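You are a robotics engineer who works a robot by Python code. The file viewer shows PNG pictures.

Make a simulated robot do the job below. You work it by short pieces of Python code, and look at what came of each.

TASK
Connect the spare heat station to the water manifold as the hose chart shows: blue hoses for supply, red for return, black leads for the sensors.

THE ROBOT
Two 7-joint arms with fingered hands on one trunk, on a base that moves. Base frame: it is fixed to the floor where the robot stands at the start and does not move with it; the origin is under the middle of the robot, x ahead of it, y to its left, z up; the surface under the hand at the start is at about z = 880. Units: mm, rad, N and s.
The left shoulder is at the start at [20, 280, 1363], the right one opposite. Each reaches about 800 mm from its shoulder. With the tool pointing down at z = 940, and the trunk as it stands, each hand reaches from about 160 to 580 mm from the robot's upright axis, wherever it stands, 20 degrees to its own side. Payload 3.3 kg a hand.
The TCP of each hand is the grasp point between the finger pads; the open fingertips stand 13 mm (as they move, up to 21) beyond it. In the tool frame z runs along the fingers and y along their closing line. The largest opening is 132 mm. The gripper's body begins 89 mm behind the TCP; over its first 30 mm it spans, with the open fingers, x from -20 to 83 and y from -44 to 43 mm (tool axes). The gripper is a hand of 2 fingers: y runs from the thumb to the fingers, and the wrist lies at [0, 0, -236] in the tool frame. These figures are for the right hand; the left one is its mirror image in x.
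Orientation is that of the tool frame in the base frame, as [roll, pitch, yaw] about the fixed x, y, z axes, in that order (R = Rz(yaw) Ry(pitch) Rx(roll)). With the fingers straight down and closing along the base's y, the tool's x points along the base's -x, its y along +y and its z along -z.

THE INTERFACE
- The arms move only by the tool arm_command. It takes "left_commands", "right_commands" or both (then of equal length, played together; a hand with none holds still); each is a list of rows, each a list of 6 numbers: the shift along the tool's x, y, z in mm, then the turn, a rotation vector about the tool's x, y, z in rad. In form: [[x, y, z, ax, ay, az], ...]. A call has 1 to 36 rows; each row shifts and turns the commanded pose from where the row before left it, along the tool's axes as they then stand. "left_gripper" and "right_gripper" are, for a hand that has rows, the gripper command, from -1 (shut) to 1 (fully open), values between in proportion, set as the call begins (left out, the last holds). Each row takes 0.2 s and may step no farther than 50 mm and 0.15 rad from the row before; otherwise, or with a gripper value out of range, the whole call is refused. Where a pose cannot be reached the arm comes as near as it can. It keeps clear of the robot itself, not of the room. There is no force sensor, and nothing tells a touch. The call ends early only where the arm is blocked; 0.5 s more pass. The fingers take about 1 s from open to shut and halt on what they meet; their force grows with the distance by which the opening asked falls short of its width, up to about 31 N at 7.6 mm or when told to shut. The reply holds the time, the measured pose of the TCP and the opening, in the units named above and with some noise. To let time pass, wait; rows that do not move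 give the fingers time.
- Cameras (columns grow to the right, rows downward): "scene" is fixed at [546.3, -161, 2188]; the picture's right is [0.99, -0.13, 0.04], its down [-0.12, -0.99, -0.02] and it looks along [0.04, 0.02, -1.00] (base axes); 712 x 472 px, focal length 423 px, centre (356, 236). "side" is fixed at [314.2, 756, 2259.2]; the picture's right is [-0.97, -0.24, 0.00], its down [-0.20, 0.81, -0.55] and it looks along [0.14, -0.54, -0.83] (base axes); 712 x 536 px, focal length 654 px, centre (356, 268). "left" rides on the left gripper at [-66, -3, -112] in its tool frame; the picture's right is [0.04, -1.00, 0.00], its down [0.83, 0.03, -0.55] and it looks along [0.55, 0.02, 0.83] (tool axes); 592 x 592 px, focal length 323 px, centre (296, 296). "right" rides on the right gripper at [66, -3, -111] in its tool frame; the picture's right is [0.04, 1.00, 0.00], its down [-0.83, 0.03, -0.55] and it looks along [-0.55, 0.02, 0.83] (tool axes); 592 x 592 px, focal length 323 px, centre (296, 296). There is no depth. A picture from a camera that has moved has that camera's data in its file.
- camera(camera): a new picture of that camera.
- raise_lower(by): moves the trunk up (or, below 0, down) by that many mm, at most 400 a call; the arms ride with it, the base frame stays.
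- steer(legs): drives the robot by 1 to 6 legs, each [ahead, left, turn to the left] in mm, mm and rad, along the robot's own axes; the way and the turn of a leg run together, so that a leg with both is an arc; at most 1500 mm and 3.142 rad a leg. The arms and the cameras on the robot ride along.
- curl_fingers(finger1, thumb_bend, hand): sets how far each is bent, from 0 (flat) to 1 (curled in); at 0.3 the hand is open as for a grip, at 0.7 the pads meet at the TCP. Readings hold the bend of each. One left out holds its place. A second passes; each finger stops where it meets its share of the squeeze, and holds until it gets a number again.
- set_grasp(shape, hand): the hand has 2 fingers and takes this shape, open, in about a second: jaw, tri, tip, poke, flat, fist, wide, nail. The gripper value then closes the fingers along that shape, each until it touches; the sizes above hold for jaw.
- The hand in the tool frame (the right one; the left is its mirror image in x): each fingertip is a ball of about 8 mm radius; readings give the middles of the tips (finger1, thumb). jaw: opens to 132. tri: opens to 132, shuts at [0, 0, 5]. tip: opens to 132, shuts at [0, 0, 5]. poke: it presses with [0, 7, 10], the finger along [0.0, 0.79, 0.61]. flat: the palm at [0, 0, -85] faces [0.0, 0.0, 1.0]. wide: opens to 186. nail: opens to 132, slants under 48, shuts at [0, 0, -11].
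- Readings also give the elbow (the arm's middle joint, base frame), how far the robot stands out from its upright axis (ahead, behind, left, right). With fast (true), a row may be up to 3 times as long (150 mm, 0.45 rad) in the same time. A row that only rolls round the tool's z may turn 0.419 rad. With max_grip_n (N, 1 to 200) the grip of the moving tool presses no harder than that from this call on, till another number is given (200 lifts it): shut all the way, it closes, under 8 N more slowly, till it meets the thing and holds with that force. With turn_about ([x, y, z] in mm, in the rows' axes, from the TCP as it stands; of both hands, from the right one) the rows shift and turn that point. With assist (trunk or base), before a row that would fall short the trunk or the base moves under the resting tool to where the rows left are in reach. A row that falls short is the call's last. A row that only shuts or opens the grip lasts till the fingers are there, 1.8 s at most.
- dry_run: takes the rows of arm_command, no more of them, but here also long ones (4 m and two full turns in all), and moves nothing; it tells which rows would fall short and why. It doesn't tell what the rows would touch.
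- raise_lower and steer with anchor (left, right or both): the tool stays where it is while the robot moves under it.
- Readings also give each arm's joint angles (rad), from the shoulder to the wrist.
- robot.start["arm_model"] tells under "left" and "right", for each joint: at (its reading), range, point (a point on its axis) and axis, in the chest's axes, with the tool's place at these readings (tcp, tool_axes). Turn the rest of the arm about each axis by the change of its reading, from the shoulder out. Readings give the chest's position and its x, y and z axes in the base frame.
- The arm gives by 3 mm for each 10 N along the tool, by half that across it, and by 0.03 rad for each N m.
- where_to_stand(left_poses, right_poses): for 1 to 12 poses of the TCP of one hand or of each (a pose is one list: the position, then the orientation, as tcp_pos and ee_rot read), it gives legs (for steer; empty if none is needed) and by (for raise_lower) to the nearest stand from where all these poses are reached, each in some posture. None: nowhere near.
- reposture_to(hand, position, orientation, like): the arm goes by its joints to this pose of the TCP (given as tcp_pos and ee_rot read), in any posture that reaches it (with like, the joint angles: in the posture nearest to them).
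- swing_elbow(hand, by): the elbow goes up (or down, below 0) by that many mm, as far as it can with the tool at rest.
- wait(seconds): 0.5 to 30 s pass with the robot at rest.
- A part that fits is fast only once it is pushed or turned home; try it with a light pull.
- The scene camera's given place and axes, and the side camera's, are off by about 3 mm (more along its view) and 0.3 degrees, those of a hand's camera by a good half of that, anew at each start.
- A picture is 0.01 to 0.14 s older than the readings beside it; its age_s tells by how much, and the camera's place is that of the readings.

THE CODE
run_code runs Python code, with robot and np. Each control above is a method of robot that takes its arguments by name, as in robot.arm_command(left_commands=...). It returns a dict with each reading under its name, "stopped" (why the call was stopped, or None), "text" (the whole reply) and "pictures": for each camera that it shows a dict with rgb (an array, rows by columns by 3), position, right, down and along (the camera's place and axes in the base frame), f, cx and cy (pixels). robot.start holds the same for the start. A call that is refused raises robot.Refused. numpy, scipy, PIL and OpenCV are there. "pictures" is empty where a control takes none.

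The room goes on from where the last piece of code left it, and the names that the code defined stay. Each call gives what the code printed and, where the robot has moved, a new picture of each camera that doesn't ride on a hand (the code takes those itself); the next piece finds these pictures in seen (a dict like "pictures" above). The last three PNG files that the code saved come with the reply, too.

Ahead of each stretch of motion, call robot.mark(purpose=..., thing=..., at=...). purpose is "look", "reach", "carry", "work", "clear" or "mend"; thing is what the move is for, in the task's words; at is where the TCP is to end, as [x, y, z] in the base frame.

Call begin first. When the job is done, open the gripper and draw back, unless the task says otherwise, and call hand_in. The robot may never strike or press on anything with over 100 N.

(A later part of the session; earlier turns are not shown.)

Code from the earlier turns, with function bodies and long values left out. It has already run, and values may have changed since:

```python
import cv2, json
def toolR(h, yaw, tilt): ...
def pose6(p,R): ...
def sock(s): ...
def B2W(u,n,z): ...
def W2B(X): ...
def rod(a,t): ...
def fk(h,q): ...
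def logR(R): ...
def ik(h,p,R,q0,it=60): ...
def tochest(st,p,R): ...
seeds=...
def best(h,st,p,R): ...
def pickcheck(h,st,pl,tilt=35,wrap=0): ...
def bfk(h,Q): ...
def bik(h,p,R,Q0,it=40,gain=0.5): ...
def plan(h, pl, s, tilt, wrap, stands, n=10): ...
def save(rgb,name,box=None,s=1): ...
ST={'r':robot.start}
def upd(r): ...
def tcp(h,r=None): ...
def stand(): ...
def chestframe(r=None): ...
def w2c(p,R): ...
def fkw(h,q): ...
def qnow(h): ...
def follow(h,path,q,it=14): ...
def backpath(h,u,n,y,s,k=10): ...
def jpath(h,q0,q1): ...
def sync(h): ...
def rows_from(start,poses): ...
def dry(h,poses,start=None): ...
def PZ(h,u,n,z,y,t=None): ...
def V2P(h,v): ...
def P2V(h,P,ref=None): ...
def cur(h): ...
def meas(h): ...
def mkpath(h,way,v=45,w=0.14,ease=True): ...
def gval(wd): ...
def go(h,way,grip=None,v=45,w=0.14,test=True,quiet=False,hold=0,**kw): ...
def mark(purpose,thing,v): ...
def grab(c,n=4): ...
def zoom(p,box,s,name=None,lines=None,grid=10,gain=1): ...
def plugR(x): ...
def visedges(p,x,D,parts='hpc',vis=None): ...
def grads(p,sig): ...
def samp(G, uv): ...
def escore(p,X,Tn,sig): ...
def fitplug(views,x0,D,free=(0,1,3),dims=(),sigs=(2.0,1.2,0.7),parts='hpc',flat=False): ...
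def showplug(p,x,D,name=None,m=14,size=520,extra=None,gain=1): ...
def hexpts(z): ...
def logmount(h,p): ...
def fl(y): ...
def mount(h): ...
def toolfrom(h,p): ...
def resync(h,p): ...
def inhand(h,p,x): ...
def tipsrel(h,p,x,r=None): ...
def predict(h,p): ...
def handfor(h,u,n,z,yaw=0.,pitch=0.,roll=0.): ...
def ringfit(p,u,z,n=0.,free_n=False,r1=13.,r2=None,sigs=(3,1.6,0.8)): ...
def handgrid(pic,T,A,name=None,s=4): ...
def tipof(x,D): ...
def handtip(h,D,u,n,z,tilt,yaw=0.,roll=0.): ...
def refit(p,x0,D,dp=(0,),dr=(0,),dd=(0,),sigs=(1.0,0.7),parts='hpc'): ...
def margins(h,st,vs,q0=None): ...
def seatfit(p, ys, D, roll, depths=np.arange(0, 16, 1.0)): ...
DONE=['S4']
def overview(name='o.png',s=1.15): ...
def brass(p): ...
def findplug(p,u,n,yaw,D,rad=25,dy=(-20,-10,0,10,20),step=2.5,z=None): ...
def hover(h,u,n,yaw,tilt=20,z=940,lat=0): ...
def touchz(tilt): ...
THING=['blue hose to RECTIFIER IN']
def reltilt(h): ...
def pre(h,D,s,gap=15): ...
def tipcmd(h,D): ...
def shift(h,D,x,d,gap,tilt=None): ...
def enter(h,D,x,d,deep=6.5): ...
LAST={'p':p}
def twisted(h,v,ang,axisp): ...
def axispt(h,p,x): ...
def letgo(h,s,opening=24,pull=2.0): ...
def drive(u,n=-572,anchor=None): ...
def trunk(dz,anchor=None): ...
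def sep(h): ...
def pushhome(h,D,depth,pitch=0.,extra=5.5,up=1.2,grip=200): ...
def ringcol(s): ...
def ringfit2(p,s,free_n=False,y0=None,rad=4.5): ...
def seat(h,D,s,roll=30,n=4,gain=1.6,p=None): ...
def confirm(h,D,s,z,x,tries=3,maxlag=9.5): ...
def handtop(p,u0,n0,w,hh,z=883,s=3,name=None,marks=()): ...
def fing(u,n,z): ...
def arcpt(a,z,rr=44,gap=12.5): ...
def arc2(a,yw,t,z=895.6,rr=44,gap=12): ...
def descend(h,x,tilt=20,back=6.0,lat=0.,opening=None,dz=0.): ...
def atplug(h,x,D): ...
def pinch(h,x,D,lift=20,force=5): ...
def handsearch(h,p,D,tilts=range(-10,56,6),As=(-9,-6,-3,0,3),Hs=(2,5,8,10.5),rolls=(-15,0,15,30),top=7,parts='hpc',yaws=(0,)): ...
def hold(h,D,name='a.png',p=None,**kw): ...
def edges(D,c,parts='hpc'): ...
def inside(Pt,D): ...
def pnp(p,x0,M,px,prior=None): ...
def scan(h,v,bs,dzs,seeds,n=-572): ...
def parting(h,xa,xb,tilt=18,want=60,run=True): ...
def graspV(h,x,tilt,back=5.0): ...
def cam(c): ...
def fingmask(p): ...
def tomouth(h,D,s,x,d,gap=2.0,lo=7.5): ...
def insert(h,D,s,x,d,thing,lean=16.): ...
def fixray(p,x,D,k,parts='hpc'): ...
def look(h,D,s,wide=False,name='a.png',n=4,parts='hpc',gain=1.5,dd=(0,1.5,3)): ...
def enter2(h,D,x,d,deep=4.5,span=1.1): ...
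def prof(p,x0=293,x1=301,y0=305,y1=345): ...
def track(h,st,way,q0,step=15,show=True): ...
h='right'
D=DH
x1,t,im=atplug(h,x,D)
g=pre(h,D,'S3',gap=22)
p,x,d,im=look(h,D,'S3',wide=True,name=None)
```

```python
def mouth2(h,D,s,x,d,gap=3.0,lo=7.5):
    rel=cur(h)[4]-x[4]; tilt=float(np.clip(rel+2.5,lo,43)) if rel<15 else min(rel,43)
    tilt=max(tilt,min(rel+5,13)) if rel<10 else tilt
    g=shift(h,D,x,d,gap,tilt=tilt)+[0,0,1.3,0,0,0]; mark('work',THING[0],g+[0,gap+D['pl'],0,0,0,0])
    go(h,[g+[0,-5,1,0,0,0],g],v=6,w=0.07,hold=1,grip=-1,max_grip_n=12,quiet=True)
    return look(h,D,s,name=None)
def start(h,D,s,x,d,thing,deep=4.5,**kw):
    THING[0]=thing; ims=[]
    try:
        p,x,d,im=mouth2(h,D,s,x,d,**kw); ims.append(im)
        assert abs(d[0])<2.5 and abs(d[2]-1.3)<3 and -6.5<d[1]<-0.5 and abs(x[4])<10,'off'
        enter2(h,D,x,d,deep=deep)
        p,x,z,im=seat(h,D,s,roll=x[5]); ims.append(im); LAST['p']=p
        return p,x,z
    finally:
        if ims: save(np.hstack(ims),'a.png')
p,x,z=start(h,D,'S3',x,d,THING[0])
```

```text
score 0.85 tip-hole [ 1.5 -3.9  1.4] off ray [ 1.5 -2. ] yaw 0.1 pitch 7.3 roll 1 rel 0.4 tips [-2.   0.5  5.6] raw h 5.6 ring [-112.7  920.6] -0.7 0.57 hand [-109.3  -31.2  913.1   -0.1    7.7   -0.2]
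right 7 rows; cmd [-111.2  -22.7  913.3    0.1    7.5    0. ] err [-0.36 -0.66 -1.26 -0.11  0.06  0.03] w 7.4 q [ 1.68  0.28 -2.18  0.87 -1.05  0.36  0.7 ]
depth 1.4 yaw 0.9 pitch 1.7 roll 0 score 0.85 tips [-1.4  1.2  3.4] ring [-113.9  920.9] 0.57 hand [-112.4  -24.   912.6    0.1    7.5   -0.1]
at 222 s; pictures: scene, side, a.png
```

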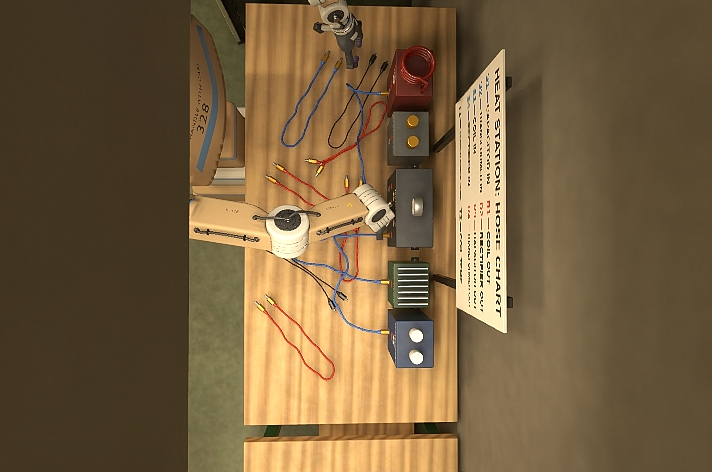

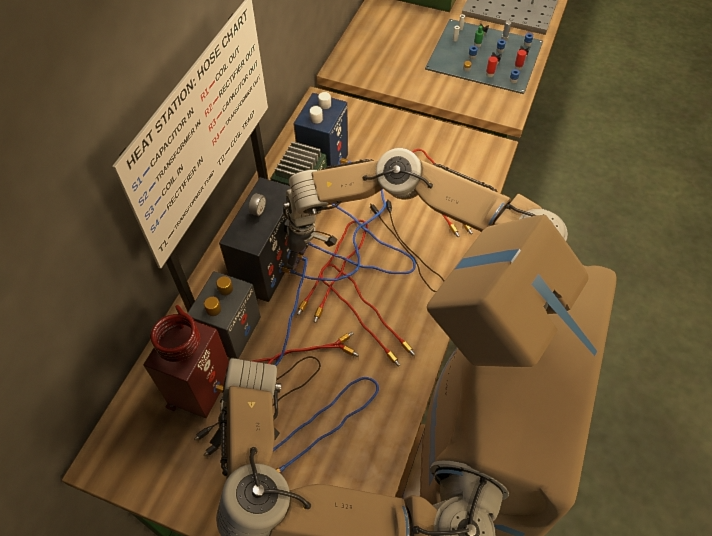

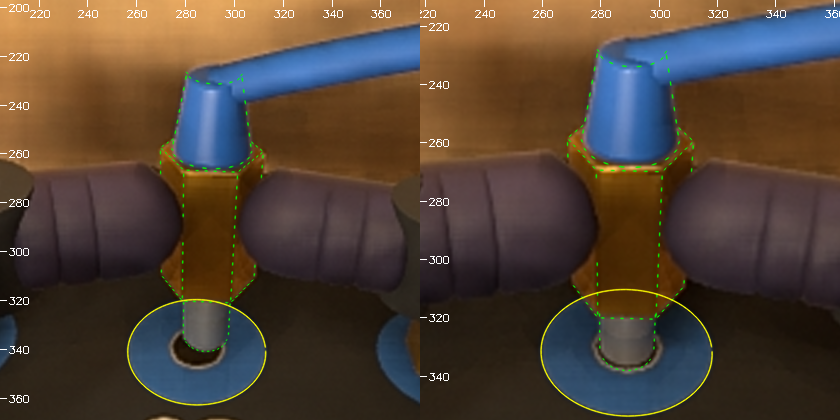

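```python
def finish(h,D,s,x,z,lean=16.,extra=5.5):
    ims=[]
    try:
        c=cur(h); tips=np.mean(tipsrel(h,LAST['p'],x),0); arm=D['L']/2+D['pl']-tips[0]-z[0]
        rise=arm*np.sin(np.radians(z[2])); du=arm*np.sin(np.radians(z[1])); adv=max(2.0,min(6.5,D['pl']*0.5)-z[0]); dt=max(0,lean-c[4])
        # the fingertips are 11 mm above the TCP: keep them on their line while leaning
        e=c+[du,adv+11*np.radians(dt),rise+0.3,0,dt,0]
        go(h,[c+[du*.6,adv*.6,rise*.6,0,0,0],e],v=3,w=0.06,hold=2,quiet=True,grip=-1,max_grip_n=200 if dt<1 else 14)
        if dt>=1: go(h,[e],hold=1,grip=-1,max_grip_n=200,quiet=True)
        p,x,z,im=seat(h,D,s,roll=x[5]); ims.append(im)
        assert z[0]>min(3.2,D['pl']/2) and abs(z[2])<5 and abs(z[1])<4,'not entered'
        pushhome(h,D,z[0],z[2],extra=extra,up=1.2 if h=='right' else 2.2)
        p,x,z,im=seat(h,D,s,roll=x[5]); ims.append(im)
        ok,z,im=confirm(h,D,s,z,x,maxlag=9); ims.append(im); print('HOME' if ok else 'NOT SURE')
        return ok,x,z
    finally:
        if ims: save(np.hstack(ims),'a.png')
ok,x,z=finish(h,D,'S3',x,z)
```

```text
depth 6.1 yaw 1.8 pitch 2.0 roll 3 score 0.81 tips [-1.6  1.1  3.4] ring [-113.7  921.5] 0.59 hand [-112.5  -18.1  913.4    0.5   15.6   -0.2]
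right 6 rows; cmd [-110.8   -4.2  916.3    0.1   16.     0. ] err [-2.58 -6.23 -3.9   0.14 -0.64  0.09] w 5.9 q [ 1.68  0.39 -2.1   1.07 -0.96  0.13  0.77]
depth 12.9 yaw 1.7 pitch 0.3 roll 3 score 0.86 tips [-1.2  1.   3.3] ring [-113.3  921.7] 0.58 hand [-111.9  -10.8  914.2    0.4   15.4    0. ]
right 2 rows; cmd [-110.2   -2.   916.4    0.1   16.     0. ] err [-3.21 -8.33 -4.04  0.14 -0.76  0.09] w 5.9 q [ 1.68  0.39 -2.11  1.06 -0.97  0.14  0.76]
depth 13.0 yaw 1.6 pitch 0.2 roll 3 score 0.86 tips [-1.2  1.   3.4] ring [-113.3  921.6] 0.58 hand [-111.8  -10.7  914.2    0.4   15.4    0. ]
HOME
at 225 s; pictures: scene, side, a.png
```

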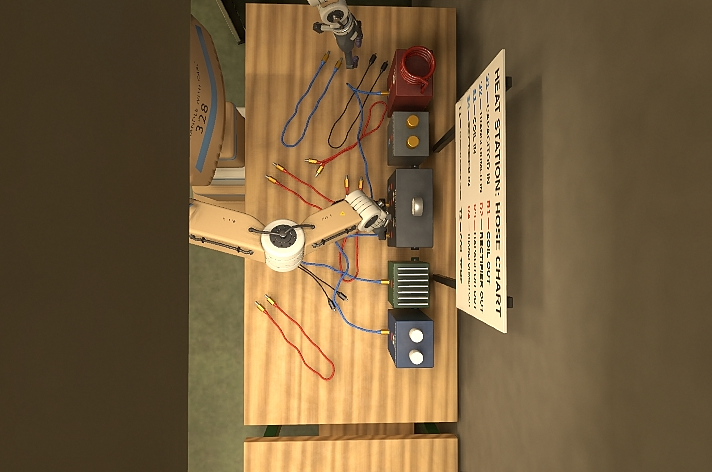

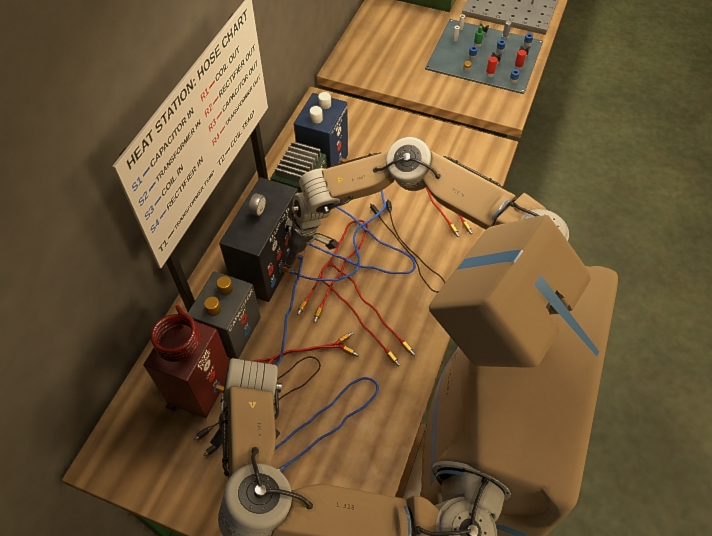

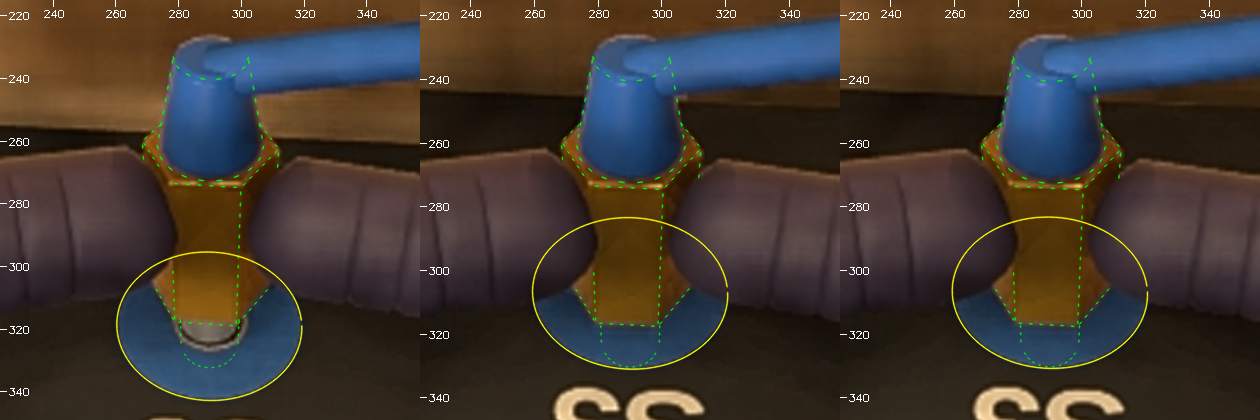

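```python
def letgo2(h,s,opening=18,pull=2.0,up=2.5):
    m=meas(h); c=cur(h); du=1.0 if h=='right' else -0.5; g=np.r_[m[0]+du,m[1]-pull-0.5,m[2]+(0.8 if h=='right' else 1.8),c[3:]]
    r=go(h,[g],v=8,quiet=True); m2=meas(h); print('pull: hand moved',(m2-m)[:3].round(1),'lag',round(m2[1]-g[1],1))
    DONE.append(s); mark('clear',THING[0],g+[0,-10,30,0,0,0]); g[1]+=pull
    r=go(h,[g+[0,0,up*.3,0,0,0],g+[0,0,up,0,0,0]],v=1.2,grip=gval(opening),quiet=True); print('sep',round(sep(h),1),'err',(meas(h)-cur(h))[:3].round(1)); return cur(h)
g=letgo2(h,'S3')
go(h,[g+[0,-3,14,0,0,0],g+[0,-22,45,0,0,0]],v=14)
p=fingmask(grab(h,6)); ims=[]
for s,ro in (('S4',30),('S3',3),('S2',30)):
    best=None
    for r0 in (0,15,30,-15):
        ys,sc,X=ringfit2(p,s); z,x,s_=seatfit(p,ys,D,r0,depths=np.arange(9,16,1.))
        if best is None or s_>best[0]: best=(s_,z,x,X)
    print(s,best[1].round(1),round(best[0],2)); ims.append(showplug(p,best[2],D,size=420,m=18,gain=1.6,extra=[(best[3],(255,255,0))]))
save(np.hstack(ims),'a.png'); save(np.clip(p['rgb']*1.4,0,255).astype(np.uint8),'b.png')
```

```text
pull: hand moved [-0.1 -0.1 -0.1] lag 2.4
sep 38.2 err [-0.  -0.4  2. ]
right 5 rows; cmd [-112.4  -32.9  960.7    0.1   16.     0. ] err [-1.98  1.05 -0.8  -0.06  0.27 -0.03] w 18.8 q [ 1.81  0.51 -2.04  1.33 -1.08  0.06  0.86]
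S4 [11.8 -0.4 -4.4 26.2] 1.03
S3 [12.8  0.9 -1.4  1.8] 0.9
S2 [13.6 -1.7  0.5 25.6] 0.9
at 230 s; pictures: scene, side, a.png, b.png
```

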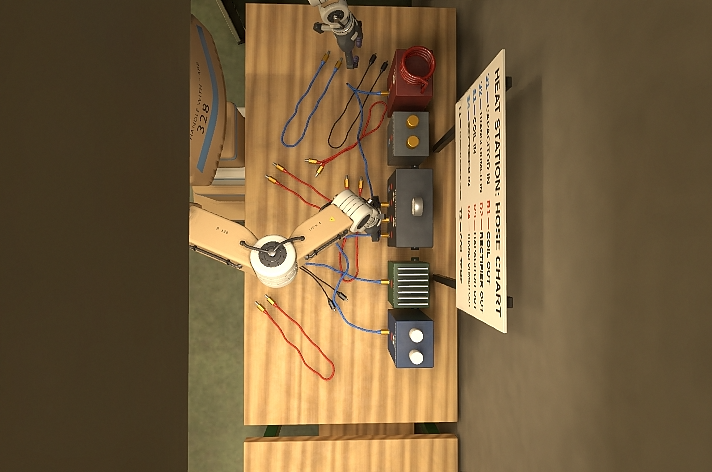

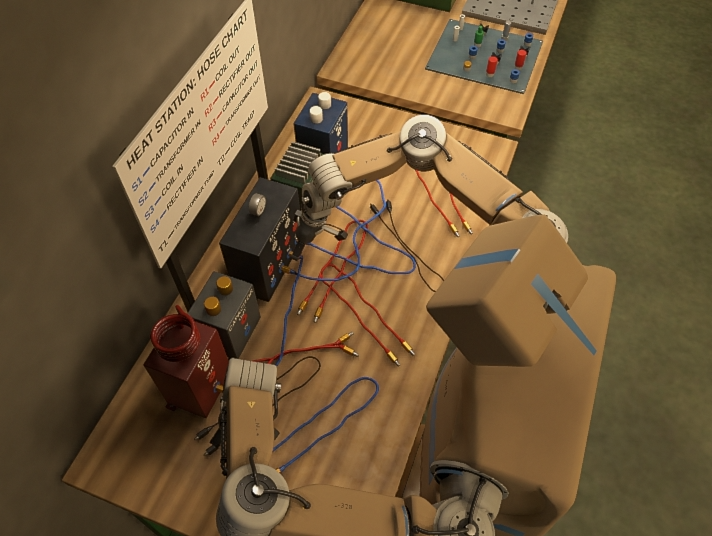

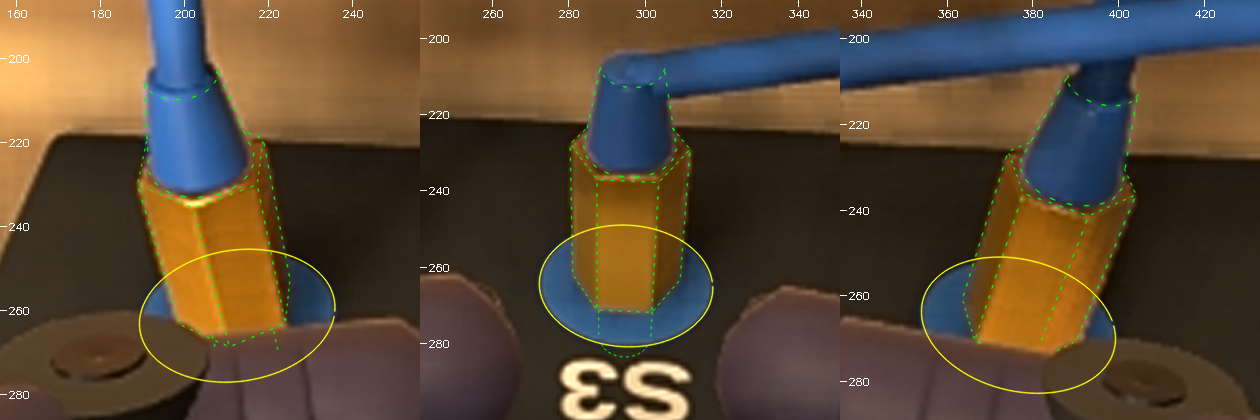

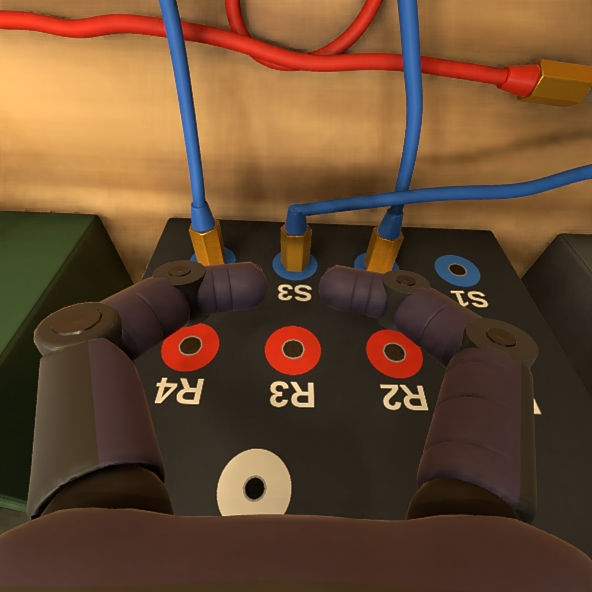

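```python
bs=[0,45,90,135,180]; dzs=[-100,-60,-20,20]; sd=seeds['right']+[qnow('right')]
for nm,v in (('a',[-5,-81,880,89,20,0]),('b',[1,-140,880,95,20,0]),('R4',[-158,-10,970,0,16,0]),('traO',[-449,-10,970,0,16,0])):
    print(nm); q_=scan('right',v,bs,dzs,sd); print(q_[1,2].round(2),q_[0,4].round(2))
overview()
```

```text
a
   b      0    45    90   135   180
-100   0.22  0.39  0.53  0.56  0.55
 -60   0.15  0.32  0.48  0.56  0.58
 -20  -1.00  0.17  0.29  0.37  0.40
  20  -1.00 -1.00  0.05  0.14  0.20
[ 1.41  0.08 -2.01  0.78 -0.86  0.43 -0.68] [ 1.53  0.36 -1.99  1.02 -0.92  0.44 -0.76]
b
   b      0    45    90   135   180
-100   0.39  0.54  0.56  0.56  0.55
 -60   0.35  0.51  0.58  0.58  0.57
 -20   0.28  0.46  0.60  0.60  0.60
  20   0.17  0.37  0.52  0.63  0.63
[ 1.41  0.24 -1.91  1.2  -0.89  0.21 -0.65] [ 1.54  0.51 -1.95  1.4  -0.92  0.27 -0.71]
R4
   b      0    45    90   135   180
-100   0.38  0.39  0.39  0.40  0.40
 -60   0.40  0.41  0.42  0.43  0.43
 -20   0.42  0.43  0.45  0.46  0.47
  20   0.40  0.45  0.49  0.51  0.51
[ 1.66  0.3  -2.01  1.04 -1.05  0.08  0.8 ] [ 1.76  0.5  -2.05  1.07 -1.07  0.17  0.63]
traO
   b      0    45    90   135   180
-100   0.40  0.40  0.30 -1.00 -1.00
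 -60   0.43  0.38  0.25 -1.00 -1.00
 -20   0.34  0.34  0.04 -1.00 -1.00
  20   0.34  0.23 -1.00 -1.00 -1.00
[ 1.06  0.45  0.36  0.55 -0.26 -1.42 -1.88] [ 1.47  0.63 -2.57  0.08  0.08  1.29  0.96]
at 230 s; pictures: o.png
```

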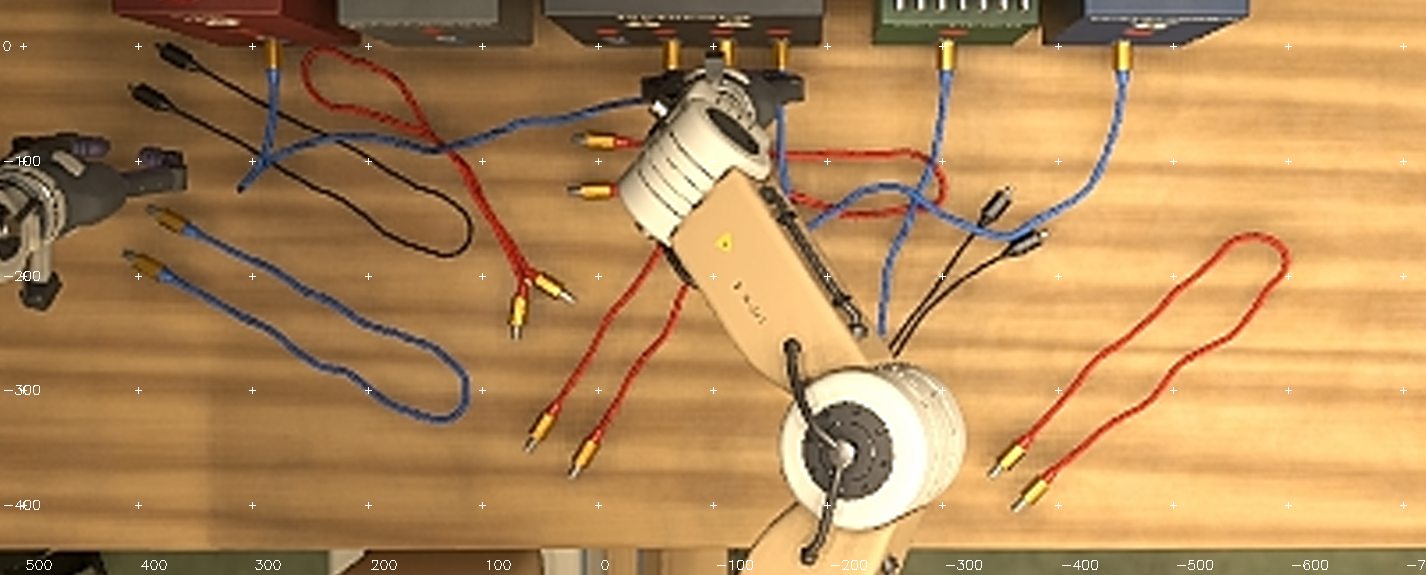

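```python
THING[0]='red hose plug for R4'
hv=[2,-148,948,93,18,0]; mark('reach',THING[0],hv)
go(h,[[-90,-90,990,20,16,0],[-30,-140,980,70,18,0],hv],v=35,w=0.14,grip=gval(76))
p=fingmask(grab(h,3)); xa,sa=findplug(p,-3,-83,89,D,rad=15); xb,sb=findplug(p,2,-126,93,D,rad=15); print(xa.round(1),sa,xb.round(1),sb,sep(h),ST['r']['right_fingertips'])
save(np.hstack([showplug(p,xa,D,size=296,m=20,gain=1.3).repeat(2,0).repeat(2,1),np.clip(p['rgb']*1.3,0,255).astype(np.uint8)]),'a.png')
```

```text
right 14 rows; cmd [   2. -148.  948.   93.   18.    0.] err [-0.29  1.04 -1.4  -0.18 -0.12  0.09] w 75.3 q [ 1.84  0.52 -2.12  1.64 -0.86  0.34 -0.44]
[ -2.4 -79.7 886.8  86.4   0.    3.8] 0.7743071922643658 [   1.5 -123.1  886.8   92.4    0.     1.6] 0.7048325521977028 92.1 [[-0.1, 46.0, 4.6], [0.4, -46.1, 4.0]]
at 233 s; pictures: scene, side, a.png
```

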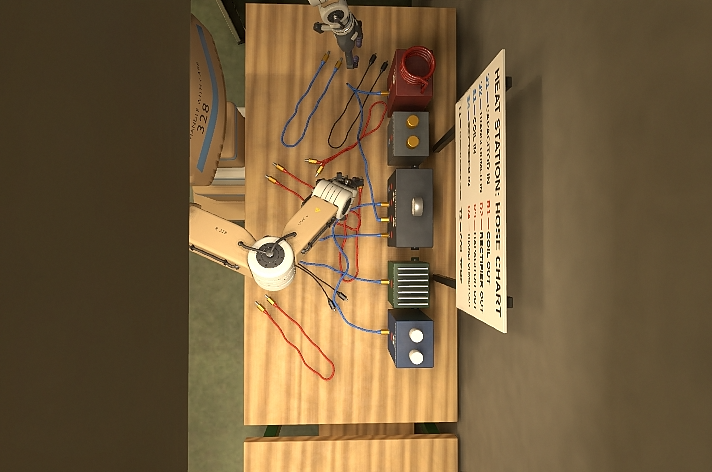

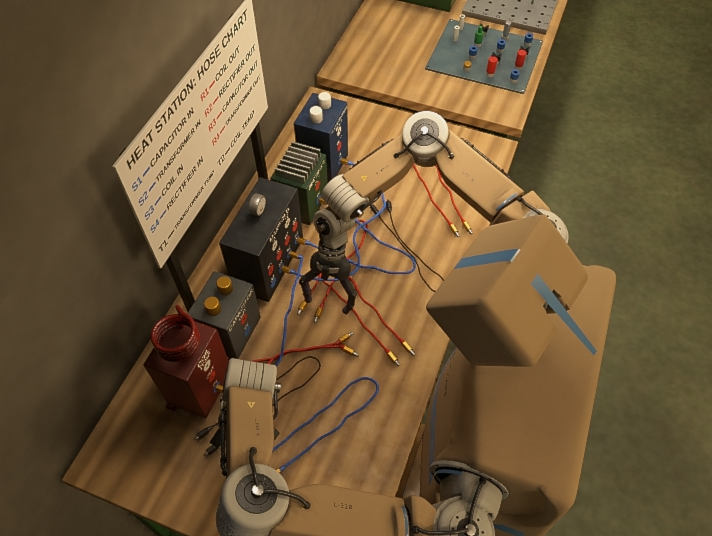

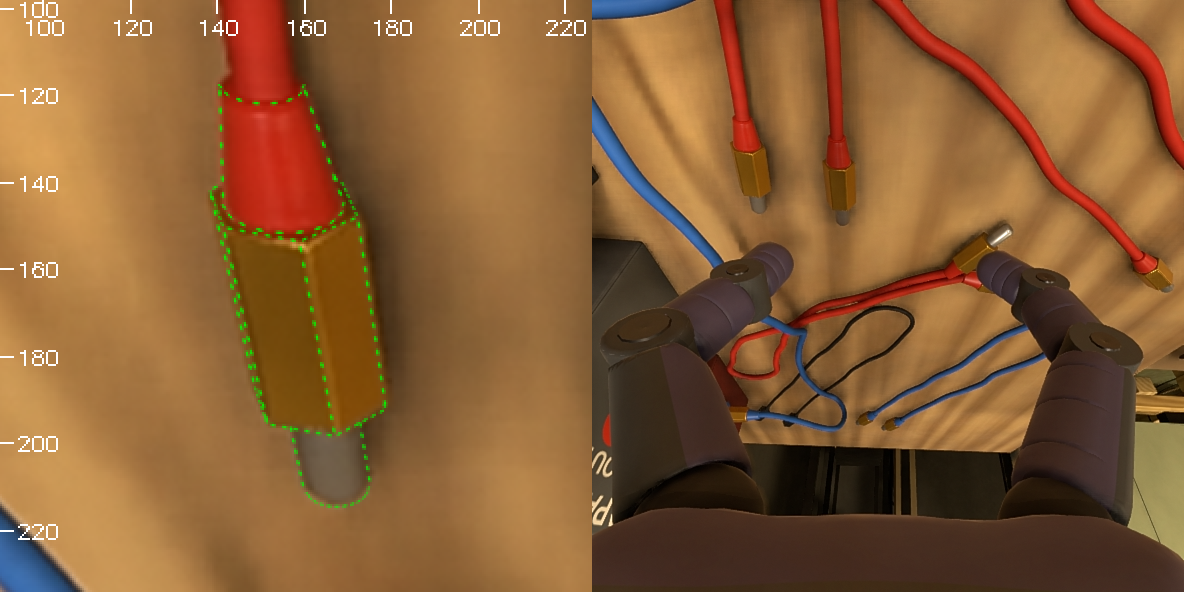

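```python
def sweep(h,side,pts,yaw,tilt=18,lift=14,v=12):
    fw,lf=fl(yaw); t=np.radians(tilt); zt=880+9.4*np.cos(t)+5*np.sin(t)+5.2*np.cos(t)+1.0+(0 if h=='right' else 1.)
    def V(f,z): return [*(np.array(f)-lf*side*46.-fw*5.2*np.sin(t)),z,yaw,tilt,0]
    pts=[np.array(q,float) for q in pts]; b=pts[-2]-pts[-1]; b=b/np.linalg.norm(b)*4
    mark('reach',THING[0],V(pts[-1],zt)); go(h,[V(pts[0],zt+22),V(pts[0],zt)],v=20,quiet=True); print('z',meas(h)[2].round(1),round(zt,1))
    go(h,[V(q,zt) for q in pts[1:]]+[V(pts[-1]+b,zt+lift)],v=v,quiet=True)
def narrow(h,x,tilt=20):
    g=graspV(h,x,tilt,6.); g[2]+=32; mark('reach',THING[0],g-[0,0,32,0,0,0]); go(h,[g],grip=gval(25),hold=2,v=20,quiet=True)
    p=fingmask(grab(h,3)); x,s=findplug(p,x[0],x[1],x[3],D,rad=12); print(x.round(1),round(s,2),'sep',round(sep(h),1)); return p,x
sweep(h,-1,[(-2,-101.5),(-2,-126.5)],91)
x=xb.copy(); x[1]=-142; x[3]=98
p,x=narrow(h,x)
save(np.hstack([showplug(p,x,D,size=592,m=40,gain=1.3),np.clip(p['rgb']*1.3,0,255).astype(np.uint8)]),'a.png')
```

```text
z 894.1 896.4
[   0.8 -139.1  886.8   99.9    0.     1.7] 0.78 sep 43.6
at 237 s; pictures: scene, side, a.png
```

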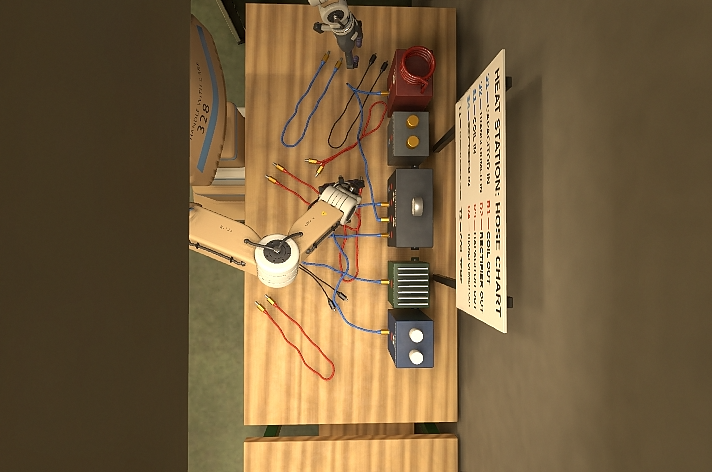

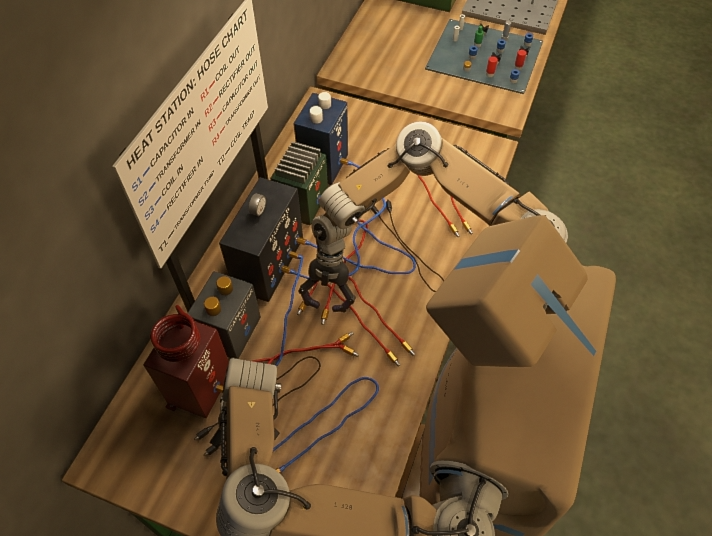

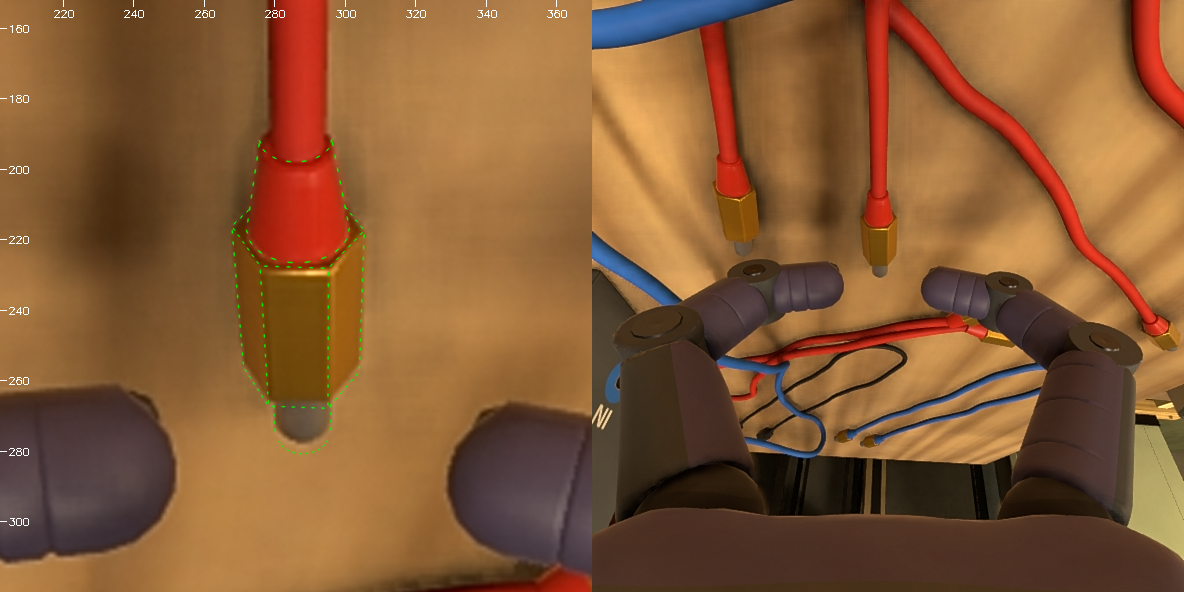

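```python
def pick(h,x,D,force=5.5,back=6.0,lat=0.,tilt=20,dz=0.):
    descend(h,x,tilt=tilt,back=back,lat=lat,dz=dz)
    x1,t,im0=atplug(h,x,D); save(im0,'a.png')
    assert -8.5<t[0]<-1.5 and abs(t[1])<2.6 and t[2]<5.0,'fingers not right'
    p,x,im=pinch(h,x1,D,force=force); save(np.hstack([im0,im]),'a.png'); return p,x
p,x=pick(h,x,D)
```

```text
right 2 rows; cmd [  -1.5 -139.2  878.    99.9   20.     0. ] err [-1.67 -0.62  0.68 -0.31  0.05 -0.14] w 23.4 q [ 1.69  0.47 -2.19  1.44 -0.73  0.38 -0.66]
at plug [   3.9 -139.9  886.8   99.5    0.     1.7] 0.74 tips [-9.8  0.3  3.3] (free [-9.2  0.3  2.8] ) z 878.7 [[0.6, 19.9, -10.7], [0.4, -21.1, -12.2]]
Traceback (most recent call last):
  File "code117", line 6, in <module>
    p,x=pick(h,x,D)
        ~~~~^^^^^^^
  File "code117", line 4, in pick
    assert -8.5<t[0]<-1.5 and abs(t[1])<2.6 and t[2]<5.0,'fingers not right'
           ^^^^^^^^^^^^^^^^^^^^^^^^^^^^^^^^^^^^^^^^^^^^^
AssertionError: fingers not right
at 238 s; pictures: scene, side, a.png
```

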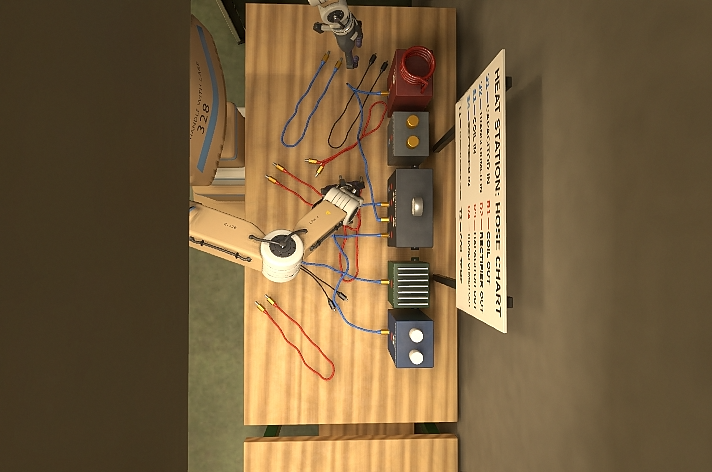

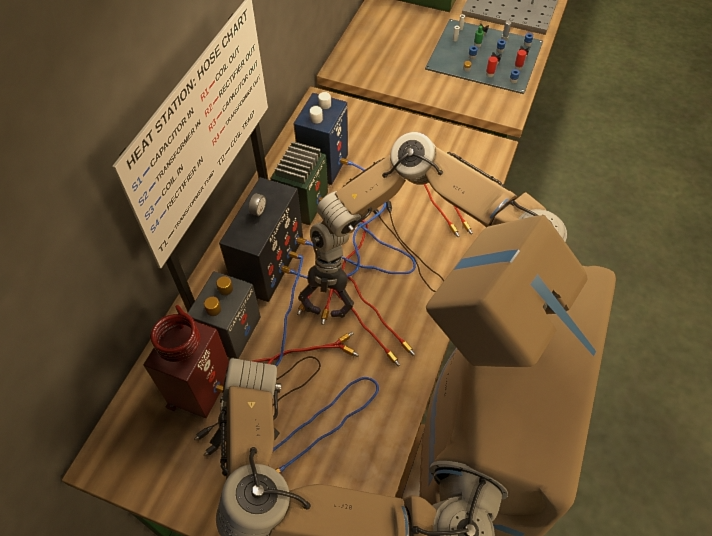

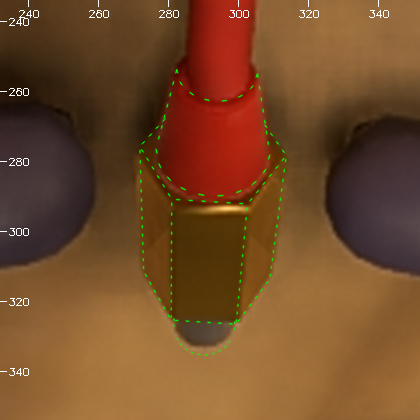

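```python
def adjust(h,t,want=-5.3):
    c=cur(h); fw,lf=fl(c[3]); dd=fw*(want-t[0])*1.15-lf*t[1]
    g=c+[*dd,0,0,0,0]; go(h,[c+[*(dd*.6),1.5,0,0,0],g],v=3,quiet=True)
def pick(h,x,D,force=5.5,back=6.0,lat=0.,tilt=20,dz=0.,down=True):
    if down: descend(h,x,tilt=tilt,back=back,lat=lat,dz=dz)
    x1,t,im0=atplug(h,x,D); save(im0,'a.png')
    if not(-8.<t[0]<-2.5 and abs(t[1])<2.2):
        assert -13<t[0]<3 and abs(t[1])<5 and t[2]<5.,'far off'
        adjust(h,t); x1,t,im0=atplug(h,x1,D); save(im0,'a.png')
    assert -8.5<t[0]<-1.5 and abs(t[1])<2.6 and t[2]<5.0,'fingers not right'
    p,x,im=pinch(h,x1,D,force=force); save(np.hstack([im0,im]),'a.png'); return p,x
p,x=pick(h,np.array([3.9,-139.9,886.8,99.5,0,1.7]),D,down=False)
```

```text
at plug [   3.8 -139.9  886.8   99.5    0.     1.7] 0.74 tips [-9.8  0.3  3.2] (free [-9.2  0.3  2.8] ) z 878.7 [[0.6, 19.9, -10.7], [0.4, -21.1, -12.2]]
at plug [   2.5 -139.5  886.8   99.9    0.     1.7] 0.7 tips [-2.6  0.5  1.4] (free [-5.1  0.5  3.2] ) z 878.9 [[-0.2, 20.9, -10.7], [0.0, -21.1, -11.0]]
sep [30.3, 28.7] 22.3
held: plug [  -0.8 -136.6  894.8  100.7  -40.1   10.4] score [0.93, 0.78, 0.77] rel tilt [60.2, 45.5, 40.2] rel yaw 0.9 tips [-8.   1.2 10. ]
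at 242 s; pictures: scene, side, a.png
```

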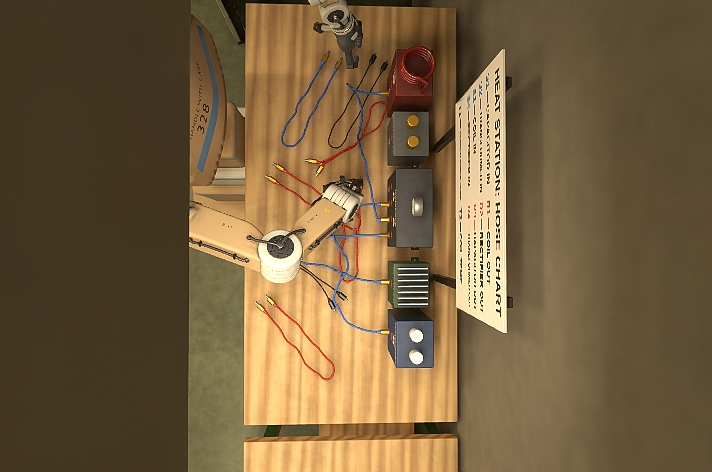

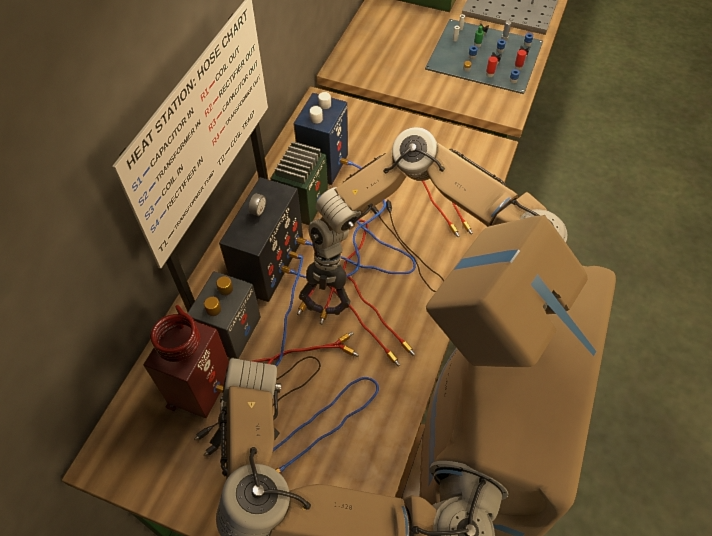

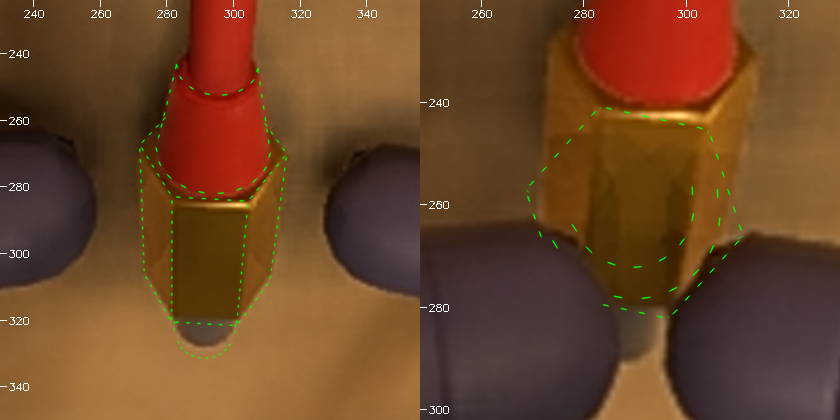

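```python
mark('mend',THING[0],cur(h)-[0,0,20,0,0,0])
go(h,[cur(h)],grip=gval(25),hold=1,quiet=True)
p=fingmask(grab(h,4)); x,s=findplug(p,3,-139.5,100,D,rad=10); x2,_,s2=fitplug([p],x,D,free=(0,1,2,3,4,5),sigs=(1.2,.7)); print(x.round(1),s,x2.round(1),s2,sep(h))
save(np.hstack([showplug(p,x2,D,size=592,m=40,gain=1.3),np.clip(p['rgb']*1.3,0,255).astype(np.uint8)]),'a.png')
```

```text
[   0.4 -137.2  886.8   95.7    0.     1.7] 0.703359143367232 [  -0.1 -137.1  886.7   96.3   -3.3    1.1] 0.8384921718614532 40.900000000000006
at 243 s; pictures: scene, side, a.png
```

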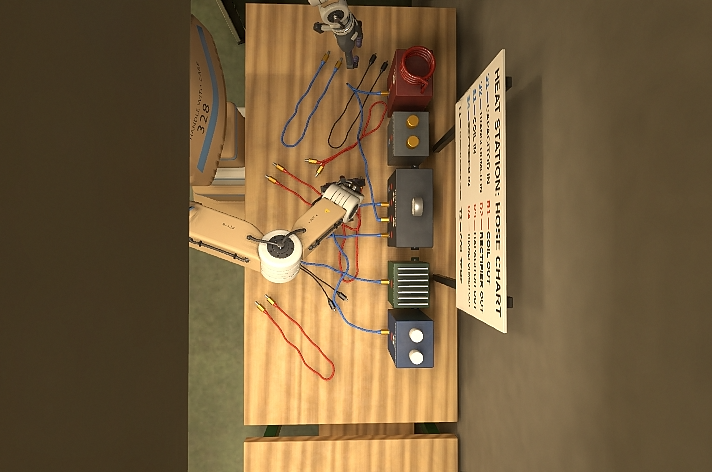

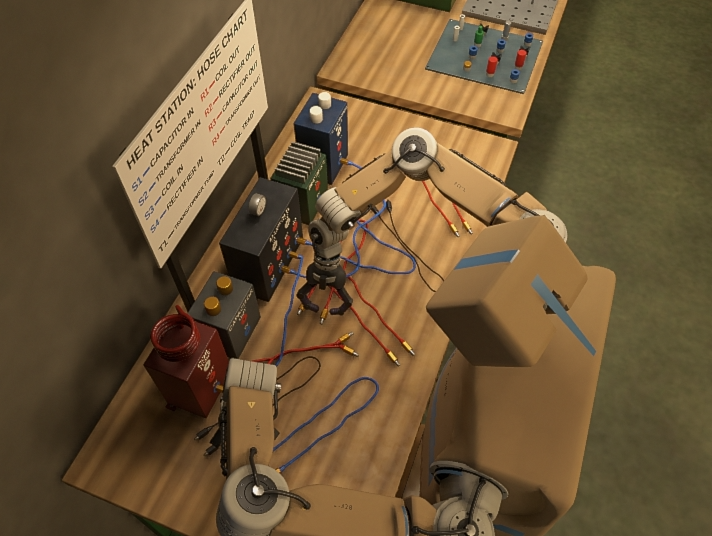

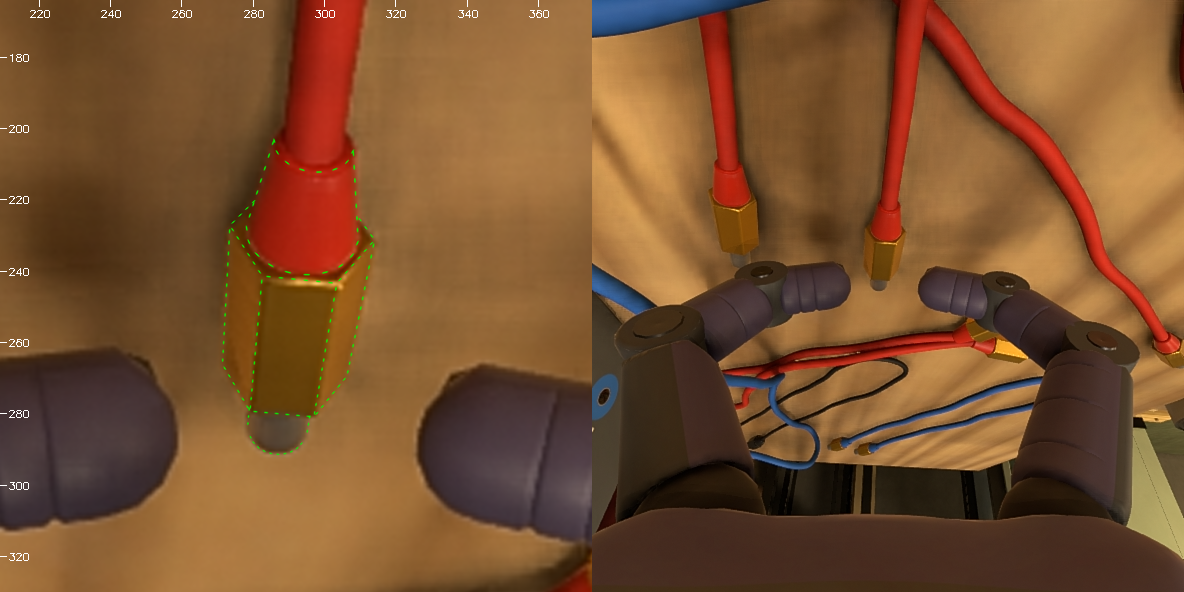

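```python
def atplug(h,x,D):
    cam(h); p1=fingmask(grab(h,3)); x=x.copy(); x1,_,s=fitplug([p1],x,D,sigs=(2,1.2)); x1,_,s=fitplug([p1],x1,D,free=(0,1,3,4,5),sigs=(1.,.7)); x2,_,s2=fitplug([p1],x1,D,free=(0,1,2,3,4,5),sigs=(1.,.7))
    t=np.mean(tipsrel(h,p1,x1),0); print('at plug',x1.round(1),round(s,2),'tips',t.round(1),'(free',np.mean(tipsrel(h,p1,x2),0).round(1),round(s2,2),') z',meas(h)[2].round(1),ST['r'][h+'_fingertips'])
    return x1,t,showplug(p1,x1,D,size=420,m=20,gain=1.3)
x=x2.copy(); x[2]=887.3
descend(h,x,tilt=20,back=5.0)
x1,t,im0=atplug(h,x,D)
z6=[[0.]*6]
assert -9<t[0]<-2 and abs(t[1])<2.5
r=upd(robot.arm_command(right_commands=z6*2,right_gripper=-1,max_grip_n=5.5)); print(sep(h),r['right_fingertips'],meas(h).round(1))
r=upd(robot.arm_command(right_commands=z6*4)); print(sep(h),r['right_fingertips'],meas(h).round(1))
x1,t,im=atplug(h,x1,D); save(np.hstack([im0,im]),'a.png')
```

```text
right 2 rows; cmd [  -1.3 -137.5  878.    96.3   20.     0. ] err [-0.54  1.15  1.08  0.14  0.17  0.14] w 23.4 q [ 1.68  0.48 -2.17  1.46 -0.74  0.35 -0.61]
at plug [   0.6 -137.3  887.3   96.1   -2.6   -0.1] 0.82 tips [-7.4 -0.1  2.2] (free [-6.3 -0.1  1.5] 0.82 ) z 879.1 [[0.5, 19.8, -10.8], [0.1, -20.7, -12.8]]
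31.1 [[0.3, 14.4, -12.0], [0.4, -16.7, -11.8]] [  -2.8 -138.   877.3   96.3   20.1    0.1]
29.4 [[0.4, 14.3, -10.3], [-0.6, -15.1, -12.0]] [  -2.8 -137.9  877.7   96.4   20.1    0.1]
at plug [  -0.4 -137.1  887.3   95.3   -2.3    0.6] 0.85 tips [-6.8  0.8  1.4] (free [-6.7  0.8  1.3] 0.85 ) z 877.7 [[0.4, 14.3, -10.3], [-0.6, -15.1, -12.0]]
at 246 s; pictures: scene, side, a.png
```

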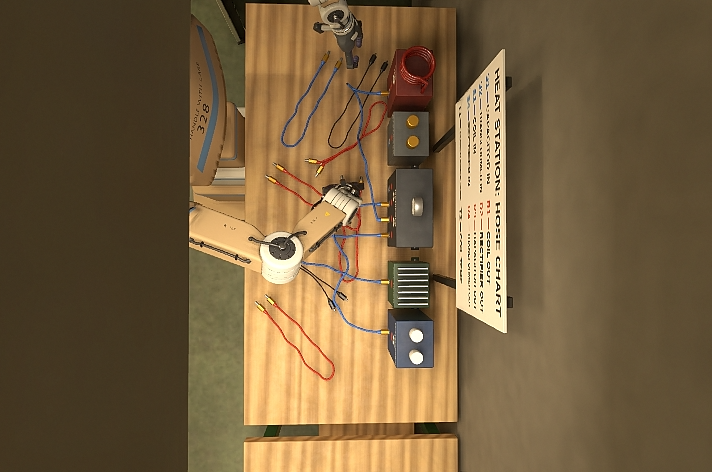

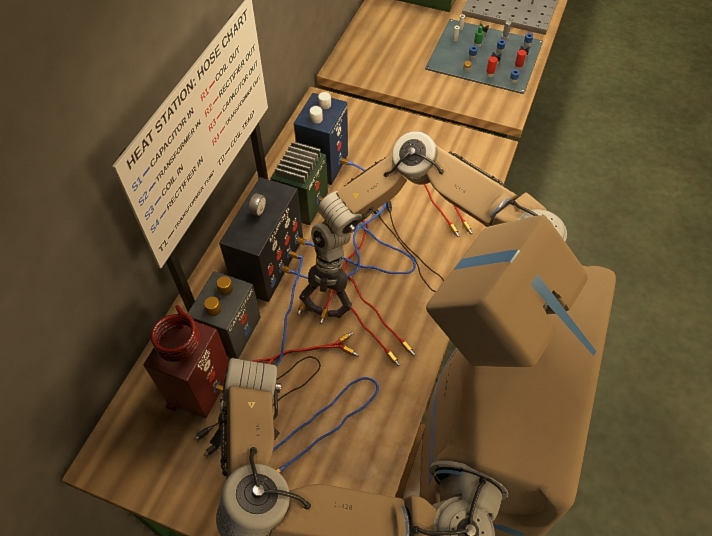

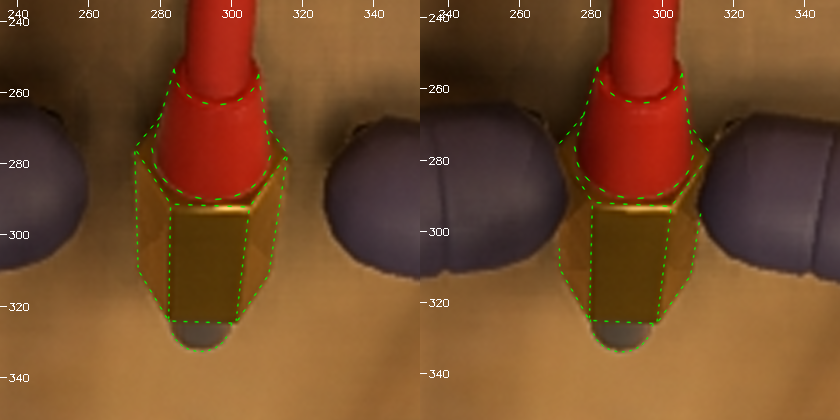

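```python
g=cur(h)+[0,0,20,0,0,0]; mark('carry',THING[0],g)
go(h,[g],v=7,grip=-1,max_grip_n=7,quiet=True); print(sep(h))
p,x,im=hold(h,D)
```

```text
29.4
held: plug [   1.7 -136.6  907.5   95.4   -0.7    3.8] score [0.91, 0.91, 0.91] rel tilt [20.9, 21.0, 21.0] rel yaw -0.9 tips [-5.5  1.   0. ]
at 247 s; pictures: scene, side, a.png
```

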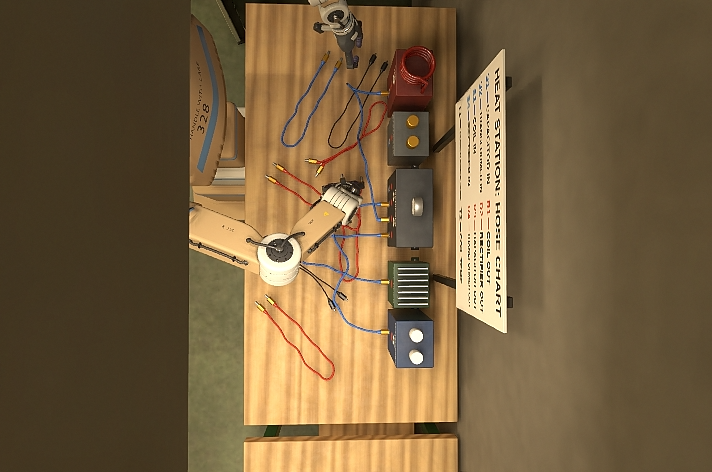

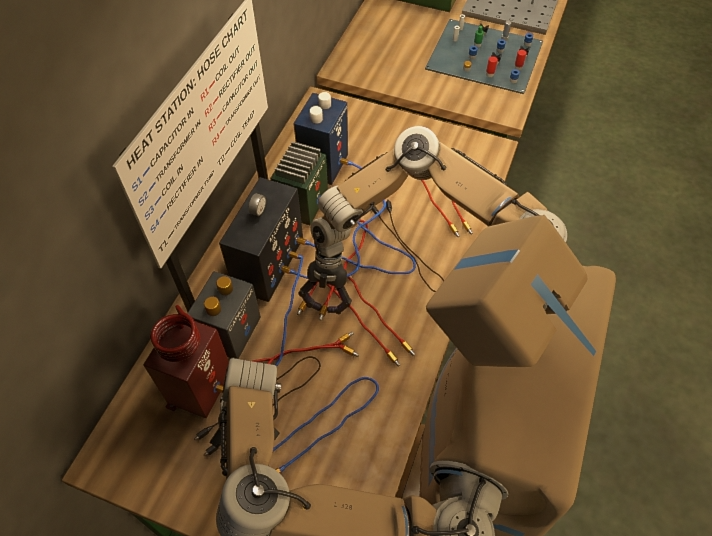

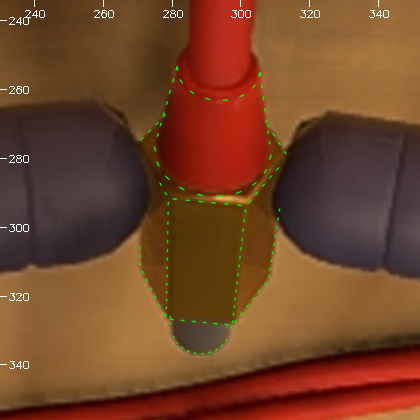

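```python
mark('carry',THING[0],pre(h,D,'R4'))
go(h,[[40,-165,935,105,20,0],[140,-270,1000,120,20,0],[195,-335,1075,120,20,0]],v=32,w=0.12,grip=-1,max_grip_n=18)
p,x,im=hold(h,D,name=None)
save(np.hstack([cv2.resize(im,(592,592)),np.clip(p['rgb']*1.3,0,255).astype(np.uint8)]),'a.png'); overview()
```

```text
right 13 rows; cmd [ 195. -335. 1075.  120.   20.    0.] err [ 0.62 -2.28 -0.4  -0.12  0.17  0.3 ] w 10.6 q [ 2.06  0.11 -1.68  2.01 -0.93  0.44  0.  ]
held: plug [ 199.6 -336.2 1082.8  118.3    8.     9.6] score [0.91, 0.91, 0.91] rel tilt [12.1, 11.9, 11.7] rel yaw -1.6 tips [-5.6  0.8  3. ]
at 250 s; pictures: scene, side, a.png, o.png
```

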